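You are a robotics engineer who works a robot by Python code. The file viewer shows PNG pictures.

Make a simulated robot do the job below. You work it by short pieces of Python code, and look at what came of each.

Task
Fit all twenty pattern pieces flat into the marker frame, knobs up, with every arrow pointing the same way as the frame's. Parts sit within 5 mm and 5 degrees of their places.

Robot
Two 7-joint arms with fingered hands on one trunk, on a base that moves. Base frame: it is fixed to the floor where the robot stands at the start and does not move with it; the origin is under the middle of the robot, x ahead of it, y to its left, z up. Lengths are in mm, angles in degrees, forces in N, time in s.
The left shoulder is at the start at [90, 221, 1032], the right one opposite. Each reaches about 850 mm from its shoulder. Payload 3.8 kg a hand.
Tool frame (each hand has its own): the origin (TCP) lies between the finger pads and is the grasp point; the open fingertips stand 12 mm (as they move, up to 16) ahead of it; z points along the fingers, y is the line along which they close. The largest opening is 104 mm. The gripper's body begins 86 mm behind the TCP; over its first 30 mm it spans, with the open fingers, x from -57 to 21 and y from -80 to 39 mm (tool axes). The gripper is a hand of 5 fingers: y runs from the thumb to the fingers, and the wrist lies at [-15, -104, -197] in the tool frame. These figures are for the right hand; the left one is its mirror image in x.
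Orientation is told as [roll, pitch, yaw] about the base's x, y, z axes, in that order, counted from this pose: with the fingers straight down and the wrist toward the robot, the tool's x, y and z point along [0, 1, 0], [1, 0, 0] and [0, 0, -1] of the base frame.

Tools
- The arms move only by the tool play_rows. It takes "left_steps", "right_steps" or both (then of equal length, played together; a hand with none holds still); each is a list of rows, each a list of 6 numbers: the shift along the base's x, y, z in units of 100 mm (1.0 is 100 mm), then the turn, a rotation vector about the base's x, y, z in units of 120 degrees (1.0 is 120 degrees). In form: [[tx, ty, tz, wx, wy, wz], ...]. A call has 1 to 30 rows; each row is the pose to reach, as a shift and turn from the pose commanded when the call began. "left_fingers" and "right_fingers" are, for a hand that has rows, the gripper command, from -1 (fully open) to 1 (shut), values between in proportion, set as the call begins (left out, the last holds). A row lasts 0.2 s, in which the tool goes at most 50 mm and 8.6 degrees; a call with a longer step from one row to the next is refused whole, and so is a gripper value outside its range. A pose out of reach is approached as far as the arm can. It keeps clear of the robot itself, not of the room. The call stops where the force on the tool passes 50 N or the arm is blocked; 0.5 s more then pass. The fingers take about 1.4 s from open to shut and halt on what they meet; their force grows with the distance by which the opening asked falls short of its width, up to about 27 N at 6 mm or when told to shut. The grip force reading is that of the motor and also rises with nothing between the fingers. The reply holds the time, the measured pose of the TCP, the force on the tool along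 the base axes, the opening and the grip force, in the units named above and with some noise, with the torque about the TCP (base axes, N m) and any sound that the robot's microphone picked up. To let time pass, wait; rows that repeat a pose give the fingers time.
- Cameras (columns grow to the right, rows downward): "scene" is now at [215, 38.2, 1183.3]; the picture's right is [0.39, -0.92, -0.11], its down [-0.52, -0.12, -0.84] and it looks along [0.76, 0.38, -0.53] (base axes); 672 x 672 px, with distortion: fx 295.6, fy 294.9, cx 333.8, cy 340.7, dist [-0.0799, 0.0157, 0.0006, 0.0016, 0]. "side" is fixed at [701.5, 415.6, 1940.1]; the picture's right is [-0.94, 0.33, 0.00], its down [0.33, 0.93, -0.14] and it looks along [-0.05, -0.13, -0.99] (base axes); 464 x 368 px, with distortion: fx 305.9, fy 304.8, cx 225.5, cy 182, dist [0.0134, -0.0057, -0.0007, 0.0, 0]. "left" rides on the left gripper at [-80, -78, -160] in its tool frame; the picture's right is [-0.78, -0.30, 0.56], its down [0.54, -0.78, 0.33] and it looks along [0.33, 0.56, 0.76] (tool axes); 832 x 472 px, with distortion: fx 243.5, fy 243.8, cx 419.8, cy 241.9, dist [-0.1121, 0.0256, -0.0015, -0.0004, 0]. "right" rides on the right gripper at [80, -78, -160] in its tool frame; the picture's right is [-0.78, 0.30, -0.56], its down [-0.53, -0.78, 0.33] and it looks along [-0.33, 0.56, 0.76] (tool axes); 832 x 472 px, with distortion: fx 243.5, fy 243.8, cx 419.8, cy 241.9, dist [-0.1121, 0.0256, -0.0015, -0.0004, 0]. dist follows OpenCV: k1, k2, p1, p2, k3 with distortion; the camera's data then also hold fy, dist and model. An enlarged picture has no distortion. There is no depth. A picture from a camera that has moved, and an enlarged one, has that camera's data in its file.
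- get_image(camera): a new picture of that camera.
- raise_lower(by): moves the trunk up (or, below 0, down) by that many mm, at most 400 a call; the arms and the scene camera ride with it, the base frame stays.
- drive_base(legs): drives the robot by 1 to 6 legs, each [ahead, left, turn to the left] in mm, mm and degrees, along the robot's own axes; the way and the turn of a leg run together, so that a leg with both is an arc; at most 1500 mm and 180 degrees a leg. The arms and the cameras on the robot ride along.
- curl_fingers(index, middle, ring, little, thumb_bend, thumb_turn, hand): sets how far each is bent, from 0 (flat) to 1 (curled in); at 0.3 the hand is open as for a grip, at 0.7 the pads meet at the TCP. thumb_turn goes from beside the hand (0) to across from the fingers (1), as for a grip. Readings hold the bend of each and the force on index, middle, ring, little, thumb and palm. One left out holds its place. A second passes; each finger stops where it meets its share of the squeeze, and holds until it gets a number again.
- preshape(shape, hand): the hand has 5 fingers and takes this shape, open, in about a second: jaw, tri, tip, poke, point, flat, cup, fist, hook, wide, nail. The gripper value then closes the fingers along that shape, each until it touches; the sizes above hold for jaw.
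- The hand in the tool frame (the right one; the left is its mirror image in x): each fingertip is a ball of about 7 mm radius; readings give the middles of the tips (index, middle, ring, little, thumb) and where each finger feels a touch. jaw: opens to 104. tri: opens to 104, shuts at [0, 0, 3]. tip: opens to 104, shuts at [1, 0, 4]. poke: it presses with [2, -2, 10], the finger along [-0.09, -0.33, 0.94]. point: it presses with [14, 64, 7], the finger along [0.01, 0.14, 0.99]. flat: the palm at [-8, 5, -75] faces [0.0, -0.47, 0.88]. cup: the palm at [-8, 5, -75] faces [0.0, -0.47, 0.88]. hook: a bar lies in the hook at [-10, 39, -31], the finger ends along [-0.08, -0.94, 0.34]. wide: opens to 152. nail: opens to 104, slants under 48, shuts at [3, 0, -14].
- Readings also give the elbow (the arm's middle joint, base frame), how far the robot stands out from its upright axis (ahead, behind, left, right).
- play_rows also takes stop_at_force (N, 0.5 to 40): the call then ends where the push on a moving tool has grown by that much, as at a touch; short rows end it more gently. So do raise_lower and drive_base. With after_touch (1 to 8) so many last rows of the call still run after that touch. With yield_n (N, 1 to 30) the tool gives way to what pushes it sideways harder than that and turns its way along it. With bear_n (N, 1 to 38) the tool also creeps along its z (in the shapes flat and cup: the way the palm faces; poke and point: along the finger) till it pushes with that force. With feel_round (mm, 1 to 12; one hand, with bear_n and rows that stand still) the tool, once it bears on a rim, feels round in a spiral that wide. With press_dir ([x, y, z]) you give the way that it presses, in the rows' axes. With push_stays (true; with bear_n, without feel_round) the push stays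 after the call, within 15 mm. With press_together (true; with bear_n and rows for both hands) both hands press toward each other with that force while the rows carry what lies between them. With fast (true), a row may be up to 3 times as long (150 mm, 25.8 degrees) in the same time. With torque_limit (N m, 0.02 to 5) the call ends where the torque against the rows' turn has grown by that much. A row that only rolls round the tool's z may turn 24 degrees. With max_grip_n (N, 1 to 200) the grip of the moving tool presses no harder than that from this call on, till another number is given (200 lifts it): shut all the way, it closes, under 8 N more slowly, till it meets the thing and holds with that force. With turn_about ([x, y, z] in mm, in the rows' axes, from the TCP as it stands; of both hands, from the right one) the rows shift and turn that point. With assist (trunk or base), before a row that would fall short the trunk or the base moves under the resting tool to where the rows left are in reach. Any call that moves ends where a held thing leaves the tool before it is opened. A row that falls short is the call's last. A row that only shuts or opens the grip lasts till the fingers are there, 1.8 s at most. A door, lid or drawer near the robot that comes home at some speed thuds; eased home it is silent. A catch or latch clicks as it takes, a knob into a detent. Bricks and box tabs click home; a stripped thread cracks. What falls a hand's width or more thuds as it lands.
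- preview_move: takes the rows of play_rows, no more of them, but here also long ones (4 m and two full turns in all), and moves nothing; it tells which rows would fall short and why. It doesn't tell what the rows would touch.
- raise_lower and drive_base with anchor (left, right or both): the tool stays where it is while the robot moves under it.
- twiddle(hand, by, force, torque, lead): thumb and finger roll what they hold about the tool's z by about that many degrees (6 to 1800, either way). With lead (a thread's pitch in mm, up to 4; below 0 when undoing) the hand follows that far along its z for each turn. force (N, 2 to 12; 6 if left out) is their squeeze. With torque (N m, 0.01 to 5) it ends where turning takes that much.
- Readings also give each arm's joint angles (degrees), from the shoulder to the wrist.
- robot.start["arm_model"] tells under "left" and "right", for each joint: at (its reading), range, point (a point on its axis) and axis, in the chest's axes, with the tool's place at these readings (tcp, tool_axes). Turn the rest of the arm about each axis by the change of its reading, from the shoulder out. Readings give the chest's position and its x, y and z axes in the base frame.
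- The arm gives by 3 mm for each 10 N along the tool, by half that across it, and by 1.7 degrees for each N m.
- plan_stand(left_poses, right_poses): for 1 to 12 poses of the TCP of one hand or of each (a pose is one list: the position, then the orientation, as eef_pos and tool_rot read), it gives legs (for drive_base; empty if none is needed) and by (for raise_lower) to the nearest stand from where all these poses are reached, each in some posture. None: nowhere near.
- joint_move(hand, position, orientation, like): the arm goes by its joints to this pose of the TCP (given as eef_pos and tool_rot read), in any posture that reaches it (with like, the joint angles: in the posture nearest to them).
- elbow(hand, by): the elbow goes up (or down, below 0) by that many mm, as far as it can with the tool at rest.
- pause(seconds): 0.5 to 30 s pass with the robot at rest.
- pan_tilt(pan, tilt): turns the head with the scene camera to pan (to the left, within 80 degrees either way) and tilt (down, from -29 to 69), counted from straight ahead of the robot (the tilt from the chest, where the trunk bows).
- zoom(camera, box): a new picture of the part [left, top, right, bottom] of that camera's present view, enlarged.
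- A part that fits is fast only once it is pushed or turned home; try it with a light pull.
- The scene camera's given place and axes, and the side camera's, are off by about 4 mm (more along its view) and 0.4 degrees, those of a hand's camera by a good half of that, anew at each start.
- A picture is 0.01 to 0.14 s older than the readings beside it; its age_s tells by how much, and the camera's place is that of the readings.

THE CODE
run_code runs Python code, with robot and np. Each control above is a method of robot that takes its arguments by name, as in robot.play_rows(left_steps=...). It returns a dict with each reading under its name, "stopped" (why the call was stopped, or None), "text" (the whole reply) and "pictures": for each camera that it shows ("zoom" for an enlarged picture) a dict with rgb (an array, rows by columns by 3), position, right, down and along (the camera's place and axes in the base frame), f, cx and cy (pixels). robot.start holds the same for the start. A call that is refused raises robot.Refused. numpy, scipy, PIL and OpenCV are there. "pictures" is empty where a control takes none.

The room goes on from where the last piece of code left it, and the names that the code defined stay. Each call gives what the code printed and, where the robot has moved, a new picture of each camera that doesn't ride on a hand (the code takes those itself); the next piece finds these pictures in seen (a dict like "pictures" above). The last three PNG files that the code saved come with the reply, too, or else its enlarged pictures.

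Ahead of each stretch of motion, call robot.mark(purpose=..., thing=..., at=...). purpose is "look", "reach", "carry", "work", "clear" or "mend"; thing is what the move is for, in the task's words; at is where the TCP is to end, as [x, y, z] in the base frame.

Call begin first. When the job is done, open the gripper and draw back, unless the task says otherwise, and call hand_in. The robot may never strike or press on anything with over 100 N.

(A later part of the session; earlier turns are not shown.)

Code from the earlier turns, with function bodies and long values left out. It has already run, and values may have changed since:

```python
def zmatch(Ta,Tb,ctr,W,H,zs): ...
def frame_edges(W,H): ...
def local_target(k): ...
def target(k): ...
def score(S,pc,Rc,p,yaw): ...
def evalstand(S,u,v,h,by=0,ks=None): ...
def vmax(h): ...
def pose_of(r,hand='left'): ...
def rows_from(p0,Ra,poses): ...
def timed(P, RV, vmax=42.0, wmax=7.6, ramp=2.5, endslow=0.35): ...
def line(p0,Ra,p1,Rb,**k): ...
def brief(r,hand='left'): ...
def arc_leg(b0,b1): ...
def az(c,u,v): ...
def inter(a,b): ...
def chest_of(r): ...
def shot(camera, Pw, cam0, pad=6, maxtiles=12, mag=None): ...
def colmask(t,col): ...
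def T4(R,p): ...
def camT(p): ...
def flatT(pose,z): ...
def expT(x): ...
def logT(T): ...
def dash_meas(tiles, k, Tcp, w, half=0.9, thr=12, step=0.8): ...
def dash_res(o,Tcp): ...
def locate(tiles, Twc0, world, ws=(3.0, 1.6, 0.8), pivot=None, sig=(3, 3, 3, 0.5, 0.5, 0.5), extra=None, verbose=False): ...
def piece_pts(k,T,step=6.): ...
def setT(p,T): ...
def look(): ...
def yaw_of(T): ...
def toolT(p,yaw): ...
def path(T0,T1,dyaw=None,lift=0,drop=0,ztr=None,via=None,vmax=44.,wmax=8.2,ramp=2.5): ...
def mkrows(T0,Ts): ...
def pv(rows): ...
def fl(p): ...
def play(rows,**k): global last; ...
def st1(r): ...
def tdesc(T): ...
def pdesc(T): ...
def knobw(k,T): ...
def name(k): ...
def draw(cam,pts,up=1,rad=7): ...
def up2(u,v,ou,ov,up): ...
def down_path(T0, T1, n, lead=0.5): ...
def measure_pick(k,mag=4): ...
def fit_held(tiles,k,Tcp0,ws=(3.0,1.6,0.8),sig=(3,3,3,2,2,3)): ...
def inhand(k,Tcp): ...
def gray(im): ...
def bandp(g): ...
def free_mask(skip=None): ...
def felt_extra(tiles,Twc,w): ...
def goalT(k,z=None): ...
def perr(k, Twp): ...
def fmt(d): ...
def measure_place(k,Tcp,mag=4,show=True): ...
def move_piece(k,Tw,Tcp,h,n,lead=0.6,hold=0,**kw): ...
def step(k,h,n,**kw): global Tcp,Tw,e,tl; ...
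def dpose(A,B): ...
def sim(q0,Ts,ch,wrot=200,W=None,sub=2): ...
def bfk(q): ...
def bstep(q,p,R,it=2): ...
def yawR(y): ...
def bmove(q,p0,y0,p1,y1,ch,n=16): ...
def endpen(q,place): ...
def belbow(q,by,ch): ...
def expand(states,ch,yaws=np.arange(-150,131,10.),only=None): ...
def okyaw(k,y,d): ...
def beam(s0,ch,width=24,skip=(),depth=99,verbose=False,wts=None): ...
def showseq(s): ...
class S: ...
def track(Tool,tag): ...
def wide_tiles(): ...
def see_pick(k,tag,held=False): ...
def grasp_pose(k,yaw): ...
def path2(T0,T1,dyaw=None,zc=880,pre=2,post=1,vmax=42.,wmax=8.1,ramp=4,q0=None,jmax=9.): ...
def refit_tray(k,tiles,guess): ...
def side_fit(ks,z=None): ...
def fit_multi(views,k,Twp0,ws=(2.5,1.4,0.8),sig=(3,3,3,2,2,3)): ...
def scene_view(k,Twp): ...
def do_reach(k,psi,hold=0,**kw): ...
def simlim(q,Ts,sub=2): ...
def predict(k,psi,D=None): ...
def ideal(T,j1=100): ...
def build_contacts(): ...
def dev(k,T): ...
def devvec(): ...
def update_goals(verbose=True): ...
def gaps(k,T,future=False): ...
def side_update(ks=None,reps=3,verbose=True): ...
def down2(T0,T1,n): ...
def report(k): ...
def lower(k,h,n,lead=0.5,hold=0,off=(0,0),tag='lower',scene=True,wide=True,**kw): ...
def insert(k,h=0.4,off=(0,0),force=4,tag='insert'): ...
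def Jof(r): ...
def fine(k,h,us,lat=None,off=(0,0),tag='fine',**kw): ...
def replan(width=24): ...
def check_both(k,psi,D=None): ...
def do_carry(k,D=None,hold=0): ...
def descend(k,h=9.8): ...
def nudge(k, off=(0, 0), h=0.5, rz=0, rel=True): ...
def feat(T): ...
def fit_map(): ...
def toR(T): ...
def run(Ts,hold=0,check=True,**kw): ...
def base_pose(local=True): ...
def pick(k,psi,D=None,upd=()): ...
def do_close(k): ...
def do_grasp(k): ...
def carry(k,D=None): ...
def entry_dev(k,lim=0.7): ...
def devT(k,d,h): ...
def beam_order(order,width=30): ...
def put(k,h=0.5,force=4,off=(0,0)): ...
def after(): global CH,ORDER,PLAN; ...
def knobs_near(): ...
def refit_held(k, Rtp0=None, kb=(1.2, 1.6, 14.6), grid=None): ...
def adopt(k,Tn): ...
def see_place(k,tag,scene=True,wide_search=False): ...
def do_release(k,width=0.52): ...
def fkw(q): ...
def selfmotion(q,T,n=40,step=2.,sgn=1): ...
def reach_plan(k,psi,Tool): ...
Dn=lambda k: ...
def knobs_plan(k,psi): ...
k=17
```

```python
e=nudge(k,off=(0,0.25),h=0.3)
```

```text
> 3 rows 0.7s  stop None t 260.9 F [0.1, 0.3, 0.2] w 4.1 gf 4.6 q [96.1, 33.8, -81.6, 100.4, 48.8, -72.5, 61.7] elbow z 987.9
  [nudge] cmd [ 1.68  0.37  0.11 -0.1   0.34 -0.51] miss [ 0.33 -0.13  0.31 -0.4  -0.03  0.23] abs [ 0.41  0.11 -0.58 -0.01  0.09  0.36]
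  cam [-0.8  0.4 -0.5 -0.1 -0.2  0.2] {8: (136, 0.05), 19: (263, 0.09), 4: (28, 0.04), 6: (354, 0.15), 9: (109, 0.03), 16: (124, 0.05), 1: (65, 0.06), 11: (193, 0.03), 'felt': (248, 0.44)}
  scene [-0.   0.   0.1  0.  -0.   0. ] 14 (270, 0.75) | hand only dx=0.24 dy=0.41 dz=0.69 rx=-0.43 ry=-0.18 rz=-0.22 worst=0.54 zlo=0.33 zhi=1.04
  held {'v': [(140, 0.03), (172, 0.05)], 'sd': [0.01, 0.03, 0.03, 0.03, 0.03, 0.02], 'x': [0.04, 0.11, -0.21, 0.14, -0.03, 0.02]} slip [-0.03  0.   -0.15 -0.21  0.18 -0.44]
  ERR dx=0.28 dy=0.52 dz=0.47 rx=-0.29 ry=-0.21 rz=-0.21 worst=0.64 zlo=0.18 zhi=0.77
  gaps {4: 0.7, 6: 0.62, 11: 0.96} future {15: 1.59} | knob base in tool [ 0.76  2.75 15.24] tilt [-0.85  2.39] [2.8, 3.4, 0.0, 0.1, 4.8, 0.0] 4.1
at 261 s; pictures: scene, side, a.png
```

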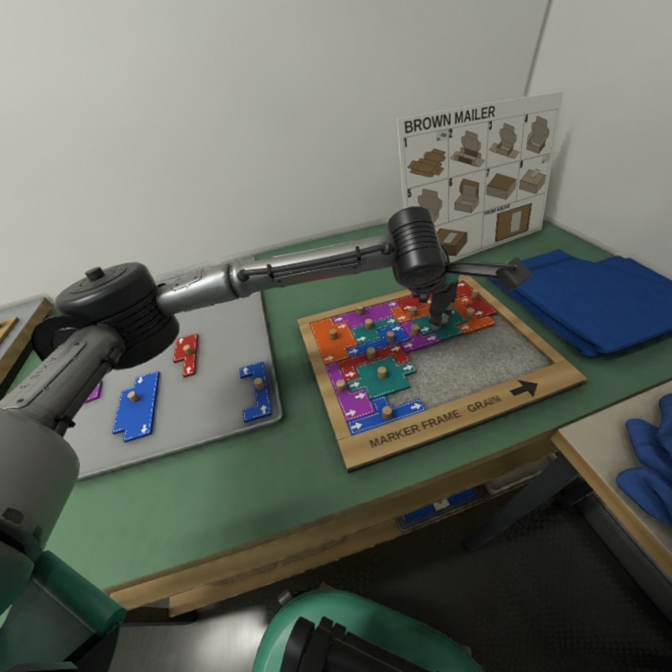

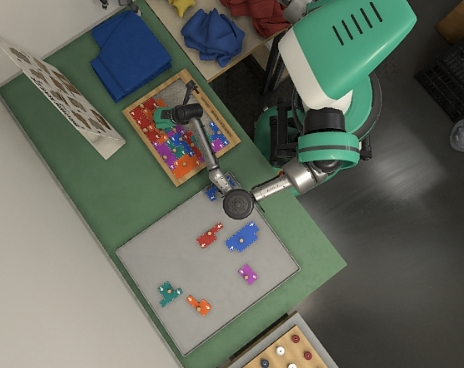

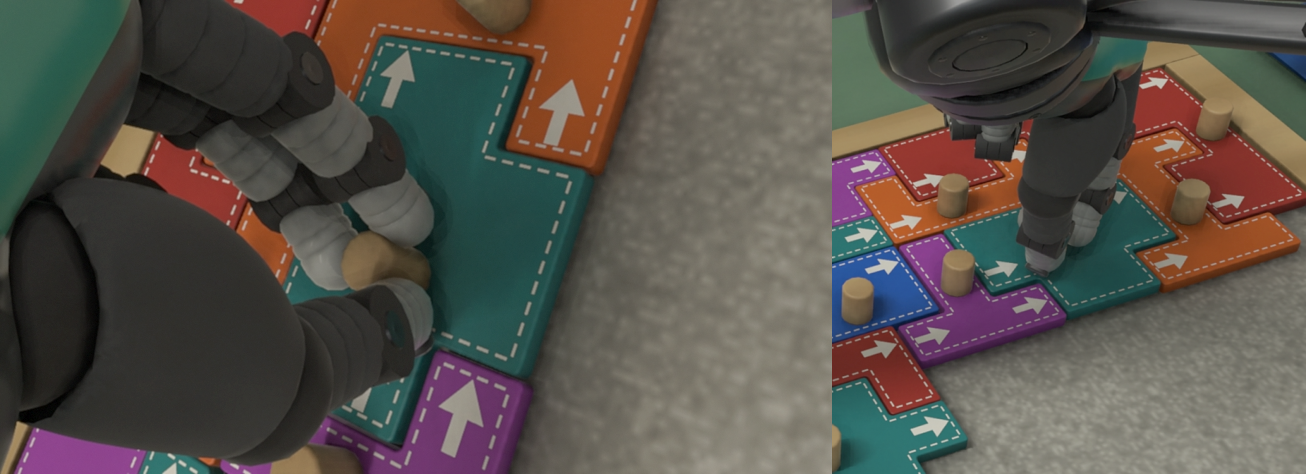

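```python
e=do_release(k,0.54); after()
for psi in (-150,-140,-130,-120,-110): predict(15,psi); knobs_plan(15,psi)
```

```text
> 1 rows 1.8s  stop None t 262.7 F [-0.3, -0.2, 0.4] w 22.3 gf 0.1 q [96.1, 33.8, -81.6, 100.4, 48.9, -72.5, 61.7] elbow z 987.9
  [release] cmd [0. 0. 0. 0. 0. 0.] miss [ 0.11 -0.55 -0.29  0.01  0.25 -0.23] abs [ 0.52 -0.44 -0.87  0.    0.34  0.13]
  cam [-0.5 -0.2 -0.7 -0.1  0.1  0. ] {8: (131, 0.04), 19: (258, 0.1), 4: (59, 0.04), 6: (344, 0.13), 9: (95, 0.03), 16: (123, 0.05), 1: (65, 0.06), 11: (136, 0.03), 'felt': (248, 0.45)}
  scene [ 0.  -0.1 -0.   0.   0.   0. ] 14 (270, 0.76) | hand only dx=0.54 dy=-0.0 dz=0.04 rx=-0.09 ry=-0.04 rz=-0.5 worst=0.84 zlo=-0.04 zhi=0.12
  held {'v': [(126, 0.02), (164, 0.05)], 'sd': [0.02, 0.03, 0.03, 0.03, 0.03, 0.02], 'x': [0.03, 0.01, -0.07, 0.1, 0.01, 0.01]} slip [-0.24 -0.39 -0.2   0.54  0.1  -0.05]
  ERR dx=0.58 dy=0.01 dz=-0.03 rx=0.01 ry=-0.03 rz=-0.49 worst=0.86 zlo=-0.05 zhi=0.01
  goals: least gap 0.63 at (12, 15, (0, 1)) {2: [-0.1, -0.0, 0.2], 5: [0.4, -0.4, -0.0], 12: [0.3, -0.2, 0.0], 15: [-0.0, -0.5, 0.4]}
total 23.2
15 psi -130 D   89 c   4.1 pen   0.0 [  90.  108.  -83.   99.  130.  -89. -105.] [ 93.  31. -80. 110.  44. -86.  73.] [1052.  973.]
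 5 psi   40 D -192 c   3.0 pen   0.0 [ 86.  88. -74.  73.  56. -70.  70.] [ 92.  40. -76.  98. 111. -76. -60.] [1025.  977.]
12 psi -100 D  -89 c   1.9 pen   0.0 [ 86.  97. -76.  94. 128. -70. -74.] [ 95.  17. -77.  74. 114. -98. -92.] [1041.  981.]
20 psi  -80 D  -89 c   4.7 pen   2.0 [ 85. 103. -77. 134.  97. -45. -15.] [ 98.  -2. -75.  44. 110. -91. -86.] [1051.  994.]
 2 psi   50 D -179 c   6.3 pen   2.1 [ 96.  63. -78.  51.  49. -81.  79.] [ 97.   7. -73.  48. 102. -73. -56.] [1008.  989.]
14 psi -120 D   -6 c   3.2 pen   0.0 [  79.  103.  -77.   69.  133.  -97. -118.] [ 93.  15. -72.  70.  95. -69. -40.] [1055.  970.]
15 -150 rows 26 25 pick [  86.  102.  -79.   96.  126. -100. -118.] place [ 95.  37. -81. 111.  53. -72.  54.] minmargin [70. 44. 66. 19. 32. 10. 54.] err 0.0 elbow 989 984 984
  place: {} pick: {}
15 -140 rows 25 25 pick [  88.  105.  -81.   97.  128.  -95. -112.] place [ 94.  34. -81. 112.  48. -79.  65.] minmargin [70. 41. 66. 15. 32. 15. 60.] err 0.0 elbow 989 981 981
  place: {} pick: {}
15 -130 rows 24 26 pick [  91.  108.  -84.   99.  130.  -90. -105.] place [ 94.  31. -81. 111.  45. -86.  74.] minmargin [70. 38. 63. 12. 32. 20. 67.] err 0.0 elbow 989 977 977
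  place: {} pick: {}
15 -120 rows 24 26 pick [ 93. 112. -86. 101. 130. -84. -98.] place [ 93.  28. -80. 109.  43. -93.  83.] minmargin [70. 34. 61.  9. 32. 18. 74.] err 0.0 elbow 989 973 973
  place: {} pick: {}
15 -110 rows 23 27 pick [ 96. 115. -88. 104. 130. -79. -90.] place [  93.   24.  -80.  106.   42. -100.   91.] minmargin [70. 31. 59.  6. 33. 11. 81.] err 0.0 elbow 989 970 970
  place: {} pick: {}
at 263 s; pictures: scene, side, a.png
```

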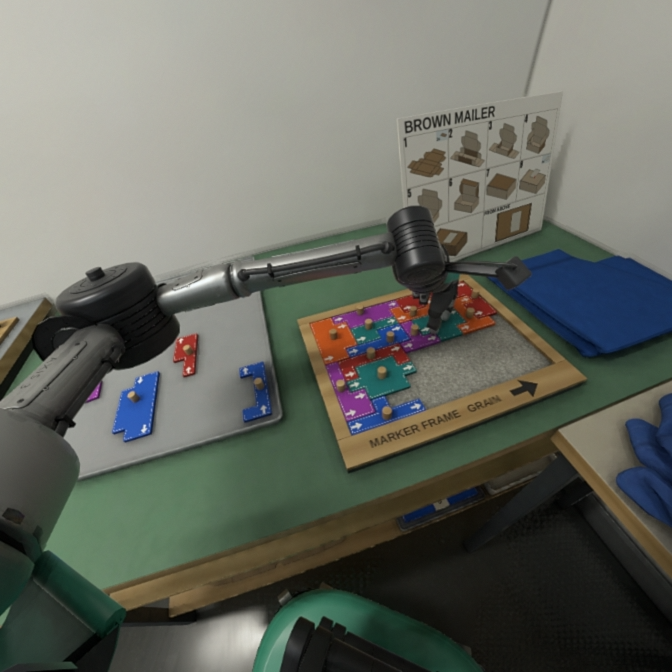

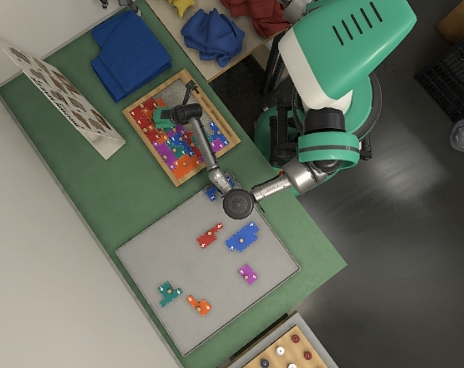

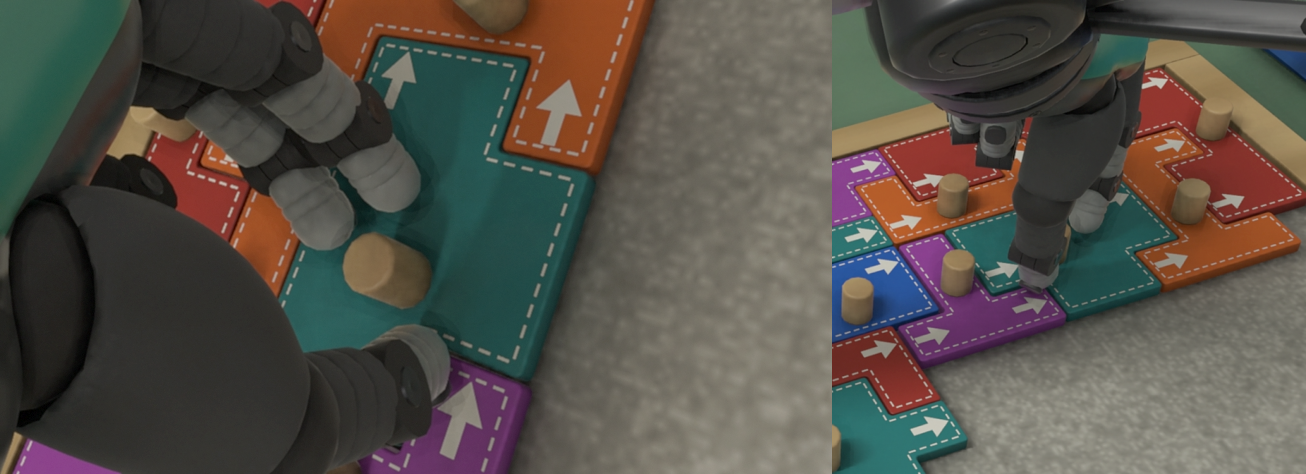

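```python
k=15; pick(15,-135,upd=[17,11,6,1,16]); e=carry(k); knobs_near()
```

```text
> 25 rows 5.4s  stop None t 268.1 F [1.2, 0.1, 0.3] w 23.7 gf 0.1 q [92.9, 107.1, -80.3, 98.7, 129.2, -96.1, -104.8] elbow z 1052.4
  [reach] cmd [-110.02  522.3    19.79    2.72   -0.52  -89.19] miss [-0.45 -0.09  0.3  -0.24  0.02  0.1 ] abs [ 0.6   0.26 -0.28 -0.09 -0.1   0.4 ]
  knob in tool [ 0.87  1.35 42.31] [-0.4  2.5 -0.7 -0.1  0.1  0. ] (319, 0.02)
  side 17 [ 0.37 -0.3  -0.39] change [ 0.03 -0.02  0.  ] n 544 mad 0.03
  side 11 [ 0.03 -1.29  0.31] change [-0.01 -0.08 -0.06] n 626 mad 0.04
  side 6 [-0.11 -0.31  0.08] change [ 0.35 -0.12  0.29] n 469 mad 0.03
  side 1 [-0.31  0.22  0.28] change [-0.02 -0.    0.  ] n 936 mad 0.04
  side 16 [-0.66 -0.23  0.37] change [-0.04 -0.01  0.01] n 868 mad 0.04
  goals: least gap 0.61 at (12, 15, (0, 1)) {5: [0.4, -0.5, -0.1], 12: [0.3, -0.2, 0.0], 15: [0.0, -0.5, 0.3]}
> 3 rows 0.9s  stop None t 269.0 F [0.1, 0.6, -0.4] w 23.7 gf 0.0 q [91.0, 106.5, -83.4, 98.4, 128.7, -92.1, -107.6] elbow z 1049.1
  [down] cmd [  0.2    0.03 -27.78   0.11  -0.18   0.  ] miss [ 0.14 -0.08 -1.01 -0.13  0.1   0.15] abs [ 0.98  0.23 -1.42 -0.09  0.16  0.49]
  knob in tool [ 0.44  1.76 13.39] [ 1.9  2.6  1.3 -0.   0.   0.2] (241, 0.01)
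> 1 rows 1.3s  stop None t 270.3 F [0.4, 0.1, 1.0] w 0.1 gf 3.6 q [91.0, 106.5, -83.4, 98.3, 128.7, -92.1, -107.6] elbow z 1049.1
   [3.7, 2.5, 0.0, 0.1, 5.8, 0.0]
  held {'n': 259, 'mad': 0.008, 'sd': [0.02, 0.02, 0.03, 0.03, 0.03, 0.02], 'x': [-0.26, -0.19, -0.05, -0.05, -0.14, -0.31]} knob base in tool [ 0.46  1.45 13.44] tilt [0.11 0.1 ]
> 26 rows 5.9s  stop None t 276.2 F [0.1, -1.0, -0.2] w 1.4 gf 5.2 q [97.4, 32.1, -78.6, 110.7, 50.5, -85.7, 68.4] elbow z 993.3
  [carry] cmd [  40.27 -521.62   36.81   -0.05   -0.28   89.75] miss [ 0.12 -0.64  0.33  0.41  0.14  0.12] abs [ 0.99 -0.28 -0.23  0.25  0.25  0.44]
  cam [-2.6  0.3 -0.6  0.  -0.   0. ] {10: (94, 0.06), 13: (85, 0.11), 18: (104, 0.04), 8: (84, 0.05), 19: (178, 0.11), 7: (35, 0.06), 4: (19, 0.03), 6: (203, 0.04), 9: (106, 0.02), 16: (171, 0.03), 1: (308, 0.04), 17: (140, 0.03), 'felt': (164, 0.55)}
  scene [ 0.1 -0.1 -1.7 -0.   0.1 -0. ] 15 (188, 0.73) | hand only dx=0.71 dy=0.66 dz=31.19 rx=0.14 ry=4.43 rz=0.17 worst=0.9 zlo=25.19 zhi=35.54
  held {'v': [(267, 0.02), (261, 0.05)], 'sd': [0.01, 0.01, 0.02, 0.02, 0.01, 0.01], 'x': [0.01, 0.02, -0.09, 0.01, -0.02, 0.02]} slip [ 0.16  0.76 -0.22  0.16  3.99  0.07]
  ERR dx=0.7 dy=0.68 dz=31.1 rx=0.15 ry=4.42 rz=0.19 worst=0.94 zlo=25.12 zhi=35.44
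  gaps {1: 2.15, 6: 0.07, 11: -0.08, 16: 2.21, 17: 0.15} future {2: 0.38, 5: 1.23, 12: 1.18, 14: 0.26, 20: 1.67} | knob base in tool [ 0.89  2.1  13.67] tilt [-2.79  2.84] [5.6, 3.9, 0.0, 0.0, 6.3, 0.0] 1.4
> 4 rows 1.2s  stop None t 277.4 F [-0.2, -0.7, -1.0] w 1.4 gf 5.5 q [93.7, 35.2, -79.6, 114.3, 44.9, -80.7, 71.3] elbow z 976.1
  [lower] cmd [ -1.12   1.13 -21.18  -4.18  -1.09  -0.12] miss [-0.46 -0.61 -0.1   0.15 -0.12 -0.21] abs [ 0.52 -0.53 -0.55  0.31  0.09  0.16]
  cam [-1.3  1.3 -0.3  0.  -0.   0.1] {10: (36, 0.05), 13: (45, 0.11), 18: (81, 0.04), 8: (19, 0.05), 19: (146, 0.12), 4: (20, 0.05), 6: (231, 0.05), 9: (103, 0.02), 16: (181, 0.02), 1: (203, 0.03), 17: (161, 0.04), 'felt': (136, 0.45)}
  scene [ 0.   0.1 -0.  -0.   0.  -0. ] 14 (136, 0.68) | hand only dx=0.42 dy=-0.61 dz=9.8 rx=0.15 ry=0.24 rz=-0.2 worst=0.88 zlo=9.45 zhi=10.11
  held {'v': [(270, 0.03), (260, 0.05)], 'sd': [0.01, 0.01, 0.02, 0.02, 0.02, 0.01], 'x': [-0.0, -0.04, 0.1, -0.01, -0.01, -0.0]} slip [-0.02 -0.06  0.19 -0.03  0.12  0.  ]
  ERR dx=0.41 dy=-0.65 dz=9.9 rx=0.13 ry=0.23 rz=-0.2 worst=0.92 zlo=9.57 zhi=10.19
  gaps {1: 1.93, 6: 1.93, 11: 1.14, 16: 2.1, 17: 1.86} future {2: 0.7, 5: 0.28, 12: 0.08, 14: 0.25, 20: 0.12} | knob base in tool [ 0.85  2.05 13.47] tilt [-2.86  2.94] [5.5, 4.0, 0.0, 0.0, 6.3, 0.1] 1.4
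  knob 11 in tool [64.4 31.9 22. ]
  knob 17 in tool [34.  64.4 25. ]
at 277 s; pictures: scene, side, a.png
```

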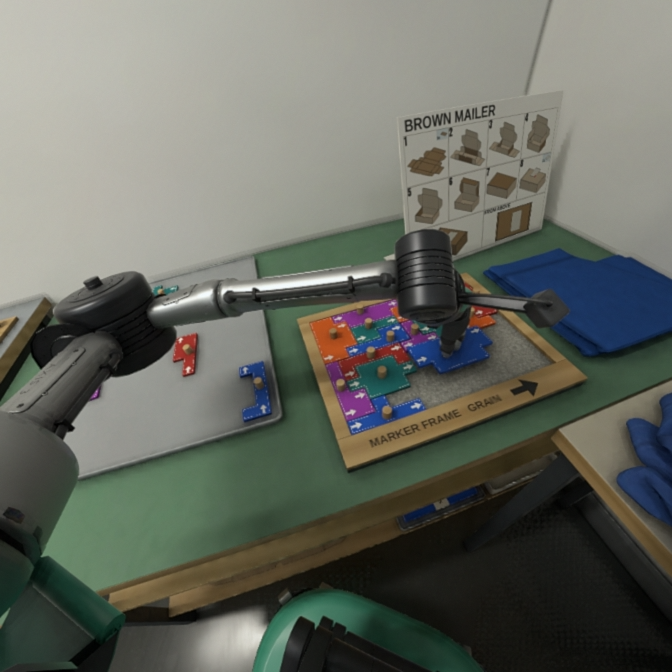

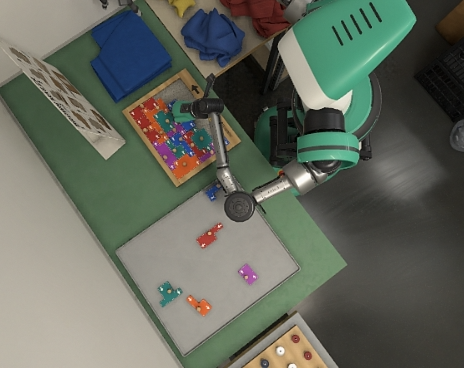

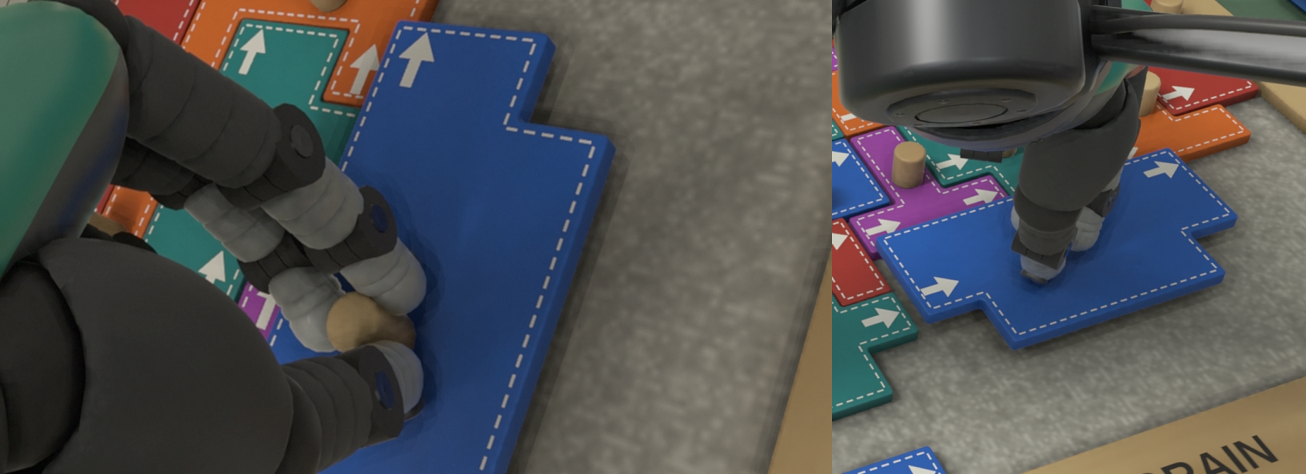

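```python
e=put(k,h=0.4,off=(-0.1,0.8))
```

```text
entry [ 0.29 -1.25  0.38] min gap 1.34 goal [-0.1   0.25  0.35]
> 6 rows 1.6s  stop None t 279.0 F [-1.2, 0.8, 1.1] w 1.4 gf 5.1 q [92.5, 35.8, -80.0, 114.4, 43.6, -79.4, 71.6] elbow z 969.4
  [insert] cmd [ 0.94  0.62 -9.55 -0.18  0.02  0.08] miss [-0.08  0.31 -0.04 -0.2  -0.02 -0.18] abs [ 0.75  0.13 -0.54  0.04  0.12  0.1 ]
  cam [-0.6 -0.6 -1.4  0.   0.1  0.1] {10: (26, 0.06), 13: (38, 0.12), 18: (59, 0.04), 19: (136, 0.12), 4: (12, 0.08), 6: (223, 0.06), 9: (100, 0.02), 16: (166, 0.03), 1: (190, 0.04), 17: (202, 0.04), 'felt': (136, 0.51)}
  scene [ 0.  -0.1 -0.1  0.   0.   0. ] 13 (136, 0.89) | hand only dx=-0.37 dy=0.83 dz=0.26 rx=-0.07 ry=-0.18 rz=-0.31 worst=1.12 zlo=0.04 zhi=0.51
  held {'v': [(271, 0.03), (259, 0.09)], 'sd': [0.01, 0.02, 0.02, 0.02, 0.02, 0.01], 'x': [-0.01, -0.02, -0.06, -0.02, -0.05, 0.01]} slip [-0.01  0.   -0.17 -0.06 -0.04 -0.12]
  ERR dx=-0.38 dy=0.81 dz=0.2 rx=-0.09 ry=-0.23 rz=-0.3 worst=1.09 zlo=-0.08 zhi=0.53
  gaps {1: 1.11, 6: 0.6, 11: -0.41, 16: 1.32, 17: 0.51} future {2: 1.47, 5: 0.44, 12: 1.58, 14: 1.57, 20: 1.5} | knob base in tool [ 0.87  2.03 13.64] tilt [-2.79  2.95] [5.6, 3.7, 0.1, 0.0, 7.6, 0.1] 1.4
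at 279 s; pictures: scene, side, a.png
```

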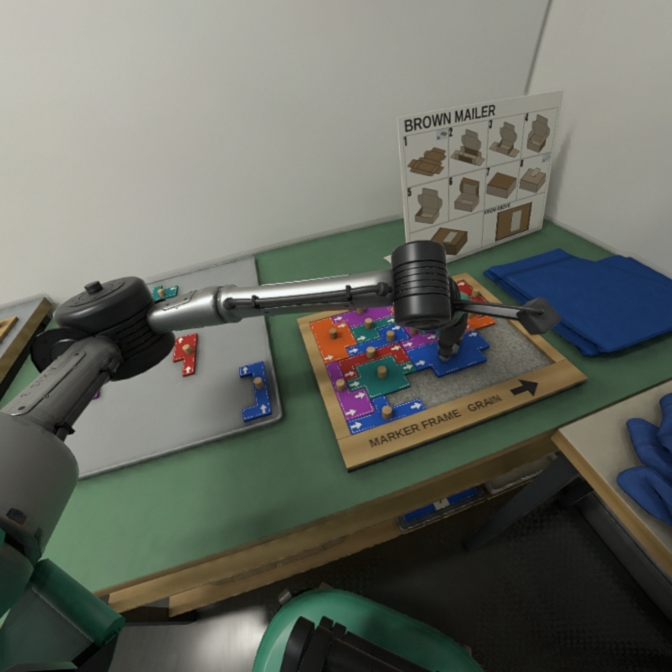

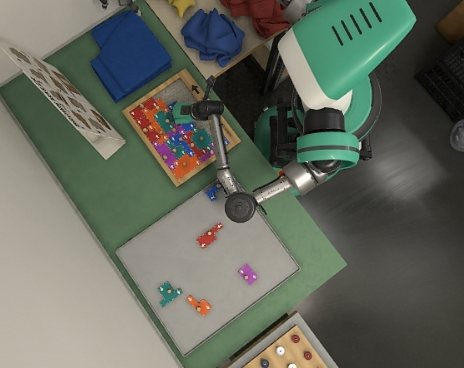

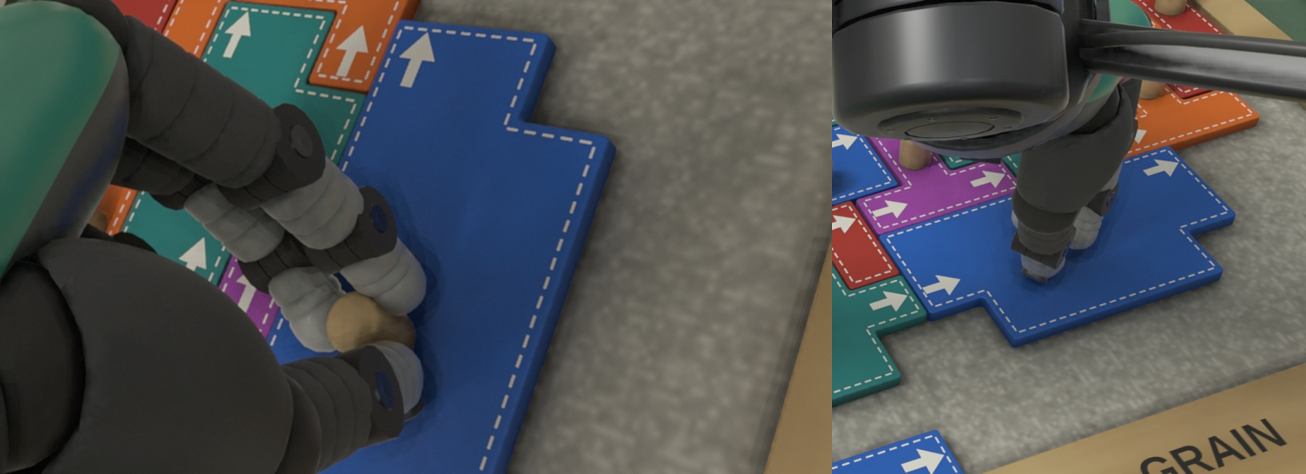

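```python
e=nudge(k,off=(0.3,0.85),h=0.25,rz=-0.3)
```

```text
> 3 rows 0.6s  stop None t 279.6 F [-1.2, -0.9, -0.4] w 1.4 gf 5.2 q [92.7, 35.5, -80.0, 114.1, 44.0, -79.8, 71.3] elbow z 967.3
  [nudge] cmd [ 0.29 -0.67  0.06  0.25 -0.02 -0.  ] miss [-0.02  0.65 -0.23  0.06  0.1   0.01] abs [ 0.73  0.78 -0.77  0.1   0.22  0.11]
  cam [-1.6 -0.9 -0.5 -0.3  0.   0.1] {10: (28, 0.06), 13: (38, 0.12), 18: (59, 0.04), 19: (142, 0.12), 4: (13, 0.08), 6: (226, 0.07), 9: (99, 0.02), 16: (165, 0.02), 1: (191, 0.04), 17: (193, 0.03), 'felt': (136, 0.46)}
  scene [-0.1  0.   0.1 -0.  -0.   0. ] 13 (135, 0.9) | hand only dx=-0.4 dy=1.11 dz=0.08 rx=-0.09 ry=0.04 rz=-0.57 worst=1.66 zlo=-0.02 zhi=0.16
  held {'v': [(269, 0.03), (261, 0.09)], 'sd': [0.01, 0.02, 0.02, 0.02, 0.02, 0.01], 'x': [-0.01, -0.02, -0.09, -0.02, -0.08, 0.01]} slip [-0.05  0.03 -0.02 -0.03 -0.13 -0.27]
  ERR dx=-0.41 dy=1.09 dz=-0.01 rx=-0.11 ry=-0.05 rz=-0.56 worst=1.63 zlo=-0.12 zhi=0.11
  gaps {1: 1.03, 6: 0.57, 11: -0.94, 16: 1.33, 17: 0.47} future {2: 1.35, 5: 0.29, 12: 1.75, 14: 1.52, 20: 1.53} | knob base in tool [ 0.93  2.02 13.65] tilt [-2.67  2.88] [5.3, 4.4, 0.1, 0.0, 6.7, 0.0] 1.4
at 280 s; pictures: scene, side, a.png
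```

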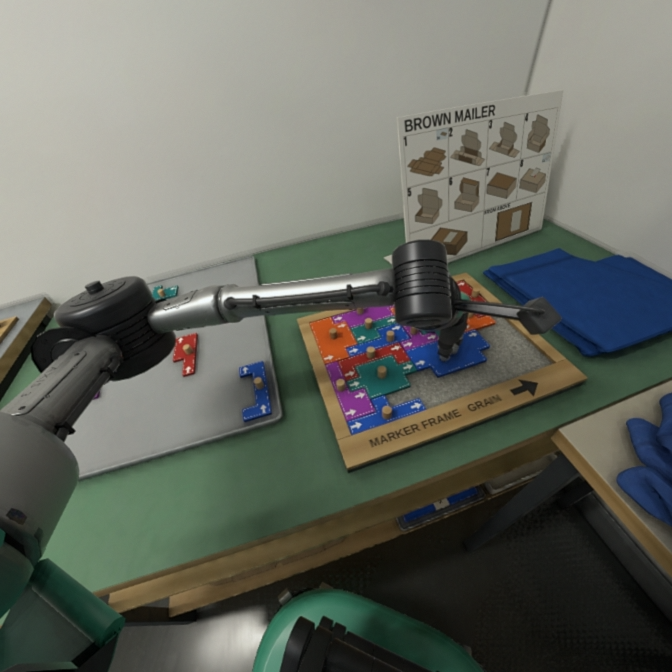

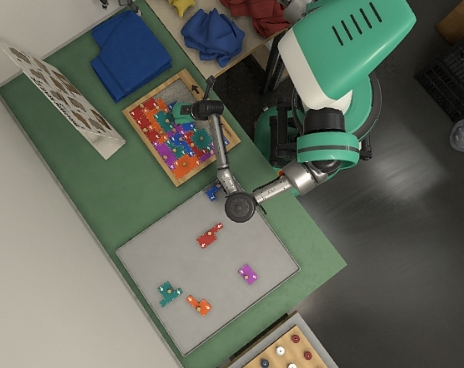

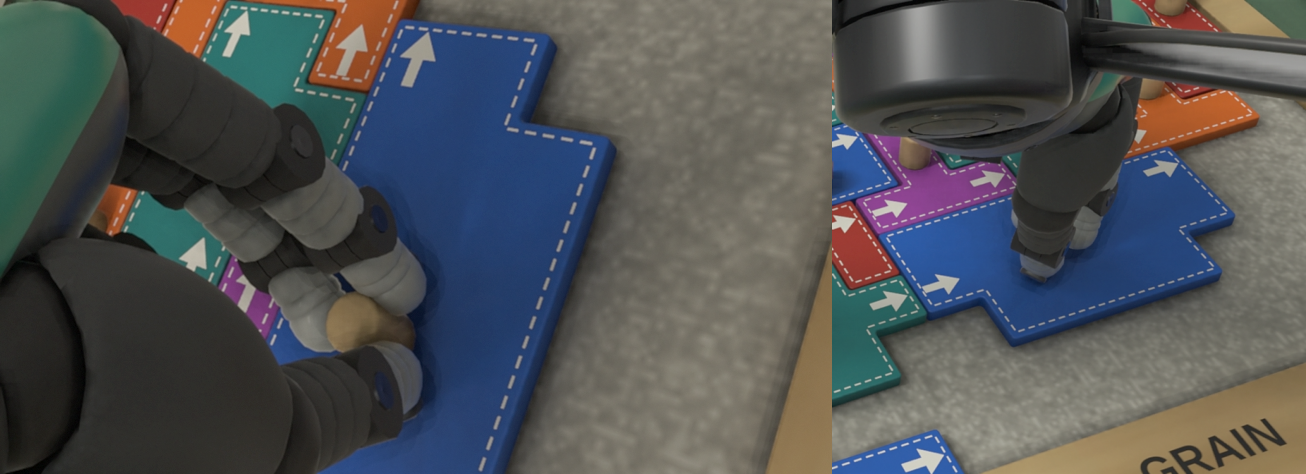

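```python
e=nudge(k,off=(0.02,0.9),h=0.3,rz=-0.4)
```

```text
> 3 rows 0.9s  stop None t 280.5 F [-0.4, 0.0, -1.4] w 1.4 gf 4.0 q [92.7, 35.2, -80.0, 113.8, 44.0, -79.8, 71.3] elbow z 971.3
  [nudge] cmd [-0.01 -0.46  0.3   0.08 -0.1   0.16] miss [ 0.5  -0.58 -0.15  0.12  0.11 -0.16] abs [ 1.23  0.2  -0.92  0.22  0.33 -0.05]
  cam [-2.2 -0.4 -1.3 -0.   0.   0.1] {10: (27, 0.05), 13: (37, 0.12), 18: (62, 0.05), 19: (147, 0.12), 4: (12, 0.09), 6: (238, 0.07), 9: (98, 0.03), 16: (164, 0.02), 1: (191, 0.04), 17: (195, 0.04), 'felt': (135, 0.49)}
  scene [ 0.   0.1  0.  -0.   0.  -0. ] 14 (134, 0.74) | hand only dx=0.8 dy=1.05 dz=0.13 rx=-0.19 ry=0.02 rz=-1.13 worst=2.14 zlo=-0.0 zhi=0.25
  held {'v': [(267, 0.03), (262, 0.09)], 'sd': [0.01, 0.02, 0.02, 0.02, 0.02, 0.01], 'x': [0.03, -0.11, 0.12, -0.07, 0.02, 0.03]} slip [ 0.14 -0.33  0.11 -0.19 -0.11 -0.54]
  ERR dx=0.82 dy=0.93 dz=0.25 rx=-0.26 ry=0.03 rz=-1.1 worst=2.0 zlo=0.05 zhi=0.42
  gaps {1: 2.15, 6: 1.24, 11: -1.33, 16: 2.67, 17: 0.86} future {2: -0.2, 5: 1.21, 12: 1.29, 14: 0.53, 20: 0.86} | knob base in tool [ 0.59  1.9  13.55] tilt [-2.46  2.94] [3.7, 3.1, 0.0, 0.0, 5.3, 0.0] 1.4
at 280 s; pictures: scene, side, a.png
```

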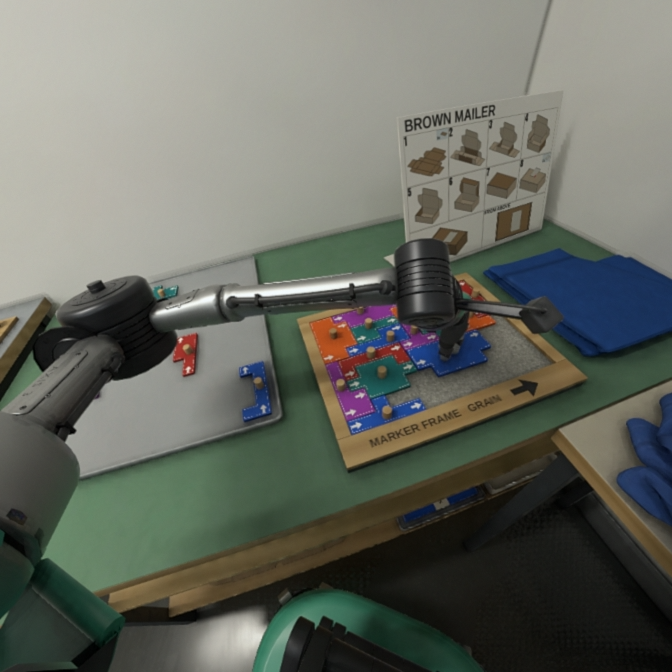

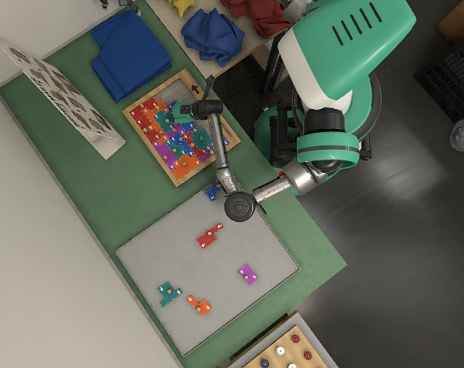

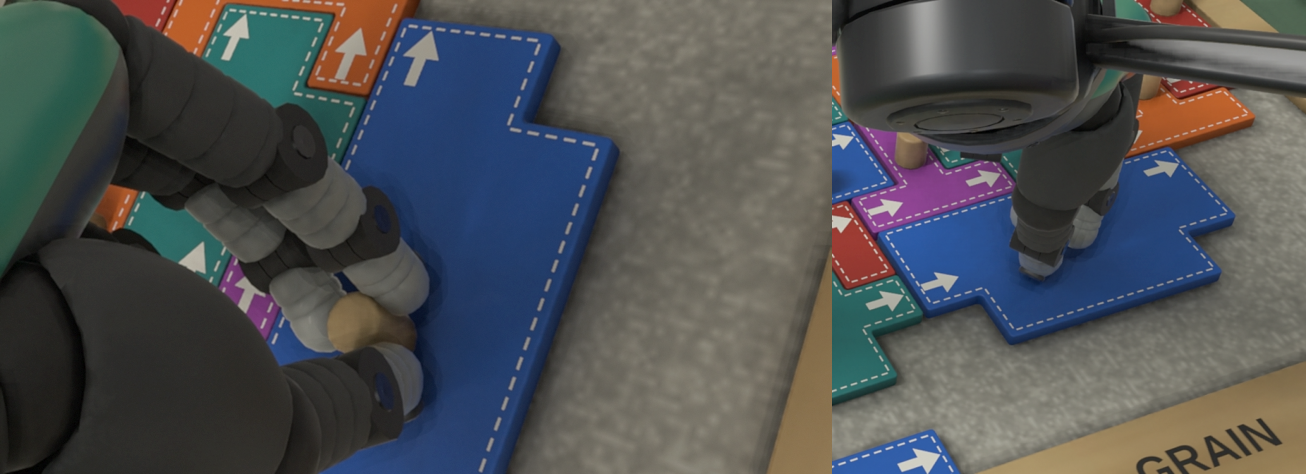

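```python
e=nudge(k,off=(0.15,0.8),h=0.3,rz=-0.15)
```

```text
> 3 rows 0.6s  stop None t 281.1 F [0.5, -0.1, 0.5] w 1.4 gf 3.7 q [92.7, 35.0, -80.2, 114.2, 43.0, -80.9, 72.6] elbow z 970.1
  [nudge] cmd [-0.38  0.56  0.04  0.04 -0.26  0.95] miss [-0.3  -0.3  -0.1  -0.03 -0.2  -0.02] abs [ 0.93 -0.11 -1.03  0.18  0.14 -0.06]
  cam [-0.9 -0.4 -0.1 -0.   0.   0. ] {10: (28, 0.07), 13: (37, 0.12), 18: (60, 0.04), 19: (154, 0.12), 6: (227, 0.06), 9: (100, 0.03), 16: (159, 0.02), 1: (191, 0.04), 17: (195, 0.04), 'felt': (135, 0.52)}
  scene [-0.  -0.1  0.   0.  -0.  -0. ] 13 (134, 0.7) | hand only dx=0.34 dy=0.63 dz=0.05 rx=-0.02 ry=0.01 rz=-1.17 worst=1.76 zlo=0.03 zhi=0.06
  held {'v': [(264, 0.02), (257, 0.04)], 'sd': [0.01, 0.02, 0.02, 0.02, 0.02, 0.01], 'x': [0.02, -0.07, 0.08, -0.03, 0.01, 0.02]} slip [-0.02  0.07 -0.08 -0.22  0.11 -0.99]
  ERR dx=0.35 dy=0.57 dz=0.13 rx=-0.04 ry=0.02 rz=-1.15 worst=1.68 zlo=0.07 zhi=0.16
  gaps {1: 1.67, 6: 1.66, 11: -1.01, 16: 2.21, 17: 1.24} future {2: 0.24, 5: 0.71, 12: 0.89, 14: 0.19, 20: 0.44} | knob base in tool [ 0.66  1.93 13.63] tilt [-2.39  3.17] [4.0, 3.1, 0.0, 0.1, 5.3, 0.0] 1.4
at 281 s; pictures: scene, side, a.png
```

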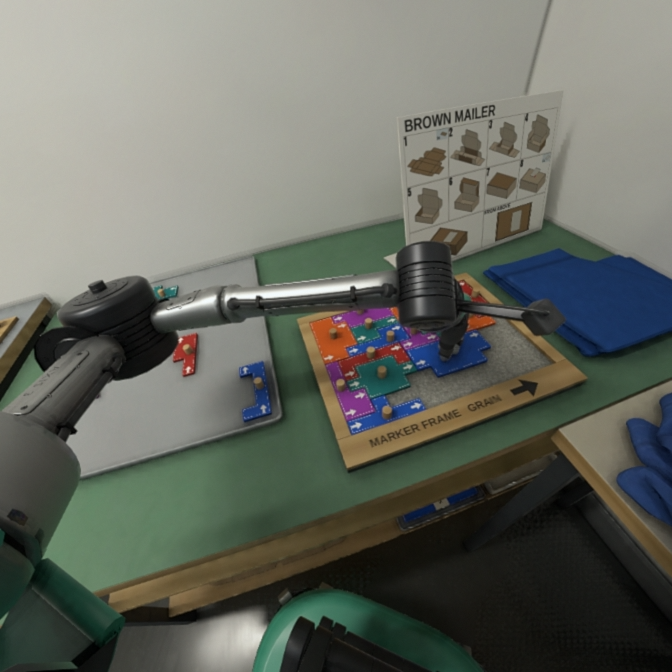

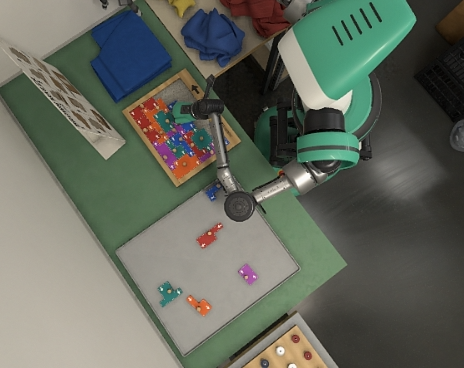

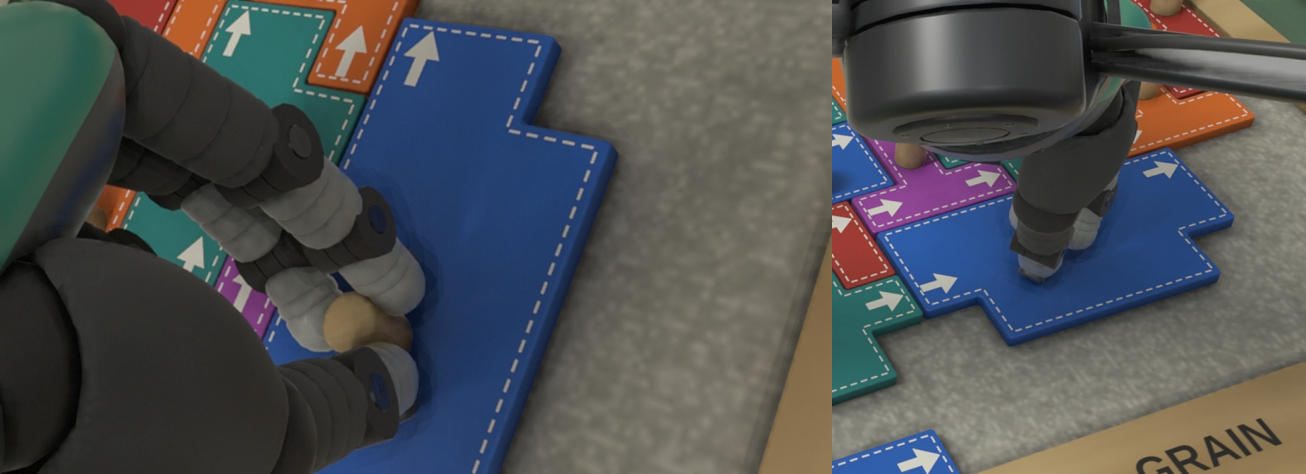

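```python
e=do_release(k,0.52); after()
for psi in (0,15,30,40,55): predict(5,psi,Dn(5)); knobs_plan(5,psi)
```

```text
> 1 rows 1.8s  stop None t 282.9 F [0.1, 0.5, -0.5] w 26.1 gf 0.1 q [92.7, 35.0, -80.2, 114.2, 43.0, -80.9, 72.6] elbow z 970.1
  [release] cmd [0. 0. 0. 0. 0. 0.] miss [-0.08 -0.13  0.41 -0.01 -0.04  0.07] abs [ 0.84 -0.23 -0.62  0.17  0.09  0.  ]
  cam [-1.1 -0.4 -0.1 -0.   0.   0.1] {10: (25, 0.05), 13: (37, 0.12), 18: (58, 0.05), 19: (138, 0.1), 6: (228, 0.05), 9: (86, 0.02), 16: (105, 0.02), 1: (191, 0.03), 17: (204, 0.04), 'felt': (135, 0.55)}
  scene [ 0.  -0.1 -0.1  0.   0.   0. ] 13 (134, 0.7) | hand only dx=0.47 dy=0.46 dz=0.02 rx=-0.03 ry=-0.01 rz=-1.47 worst=1.88 zlo=-0.0 zhi=0.04
  held {'v': [(236, 0.03), (257, 0.06)], 'sd': [0.02, 0.02, 0.03, 0.02, 0.02, 0.01], 'x': [0.02, -0.01, -0.04, 0.01, -0.01, 0.01]} slip [ 0.04 -0.01 -0.56 -0.01 -0.02 -0.37]
  ERR dx=0.49 dy=0.45 dz=-0.02 rx=-0.02 ry=-0.02 rz=-1.46 worst=1.86 zlo=-0.05 zhi=0.01
  goals: least gap 0.39 at (2, 15, (-1, 0)) {2: [0.3, -0.3, -0.2], 5: [0.3, 0.2, 0.2], 12: [0.3, -0.0, -0.3], 14: [0.1, -0.8, 0.3], 20: [0.1, -0.3, 0.2]}
total 19.1
 5 psi   40 D -192 c   2.9 pen   0.0 [ 88.  88. -75.  73.  56. -70.  70.] [ 94.  40. -77.  98. 112. -76. -60.] [1023.  979.]
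12 psi -100 D  -89 c   1.9 pen   0.0 [ 88.  97. -78.  94. 127. -70. -74.] [ 96.  17. -78.  74. 115. -98. -92.] [1037.  982.]
20 psi  -80 D  -89 c   4.7 pen   2.1 [ 87. 103. -78. 135.  97. -46. -14.] [ 99.  -3. -76.  43. 111. -91. -86.] [1046.  995.]
 2 psi   50 D -179 c   6.3 pen   2.2 [ 98.  63. -81.  52.  50. -81.  79.] [ 98.   6. -74.  47. 104. -72. -57.] [1009.  990.]
14 psi -120 D   -6 c   3.2 pen   0.0 [  82.  103.  -78.   69.  133.  -98. -117.] [ 94.  15. -74.  70.  97. -68. -40.] [1051.  973.]
5 0 rows 24 30 pick [ 87.  95. -78.  72.  83. -48.  19.] place [ 97.  26. -81.  81. 118. -99. -95.] minmargin [68. 44. 66. 16. 40. 13. 77.] err 0.0 elbow 973 989 989
  place: {1: [-52.0, -33.0]} pick: {}
5 15 rows 24 30 pick [ 87.  94. -77.  75.  69. -54.  42.] place [ 96.  31. -80.  87. 118. -90. -83.] minmargin [69. 42. 67. 16. 42. 22. 89.] err 0.0 elbow 973 986 986
  place: {13: [-67.0, 20.0], 1: [-41.0, -45.0]} pick: {}
5 30 rows 24 30 pick [ 87.  91. -76.  75.  60. -64.  60.] place [ 95.  36. -78.  93. 115. -81. -69.] minmargin [70. 42. 67. 16. 45. 25. 99.] err 0.0 elbow 973 982 982
  place: {13: [-69.0, 2.0], 1: [-28.0, -54.0]} pick: {}
5 40 rows 24 30 pick [ 87.  88. -75.  73.  56. -71.  70.] place [ 94.  40. -77.  98. 112. -76. -60.] minmargin [71. 42. 67. 16. 49. 24. 96.] err 0.0 elbow 973 980 980
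  place: {13: [-68.0, -10.0], 1: [-18.0, -59.0]} pick: {}
5 55 rows 24 31 pick [ 88.  83. -73.  68.  52. -81.  82.] place [ 92.  44. -76. 105. 105. -68. -44.] minmargin [72. 44. 67. 16. 56. 20. 90.] err 0.0 elbow 973 977 977
  place: {13: [-63.0, -27.0], 1: [-1.0, -61.0]} pick: {}
at 283 s; pictures: scene, side, a.png
```

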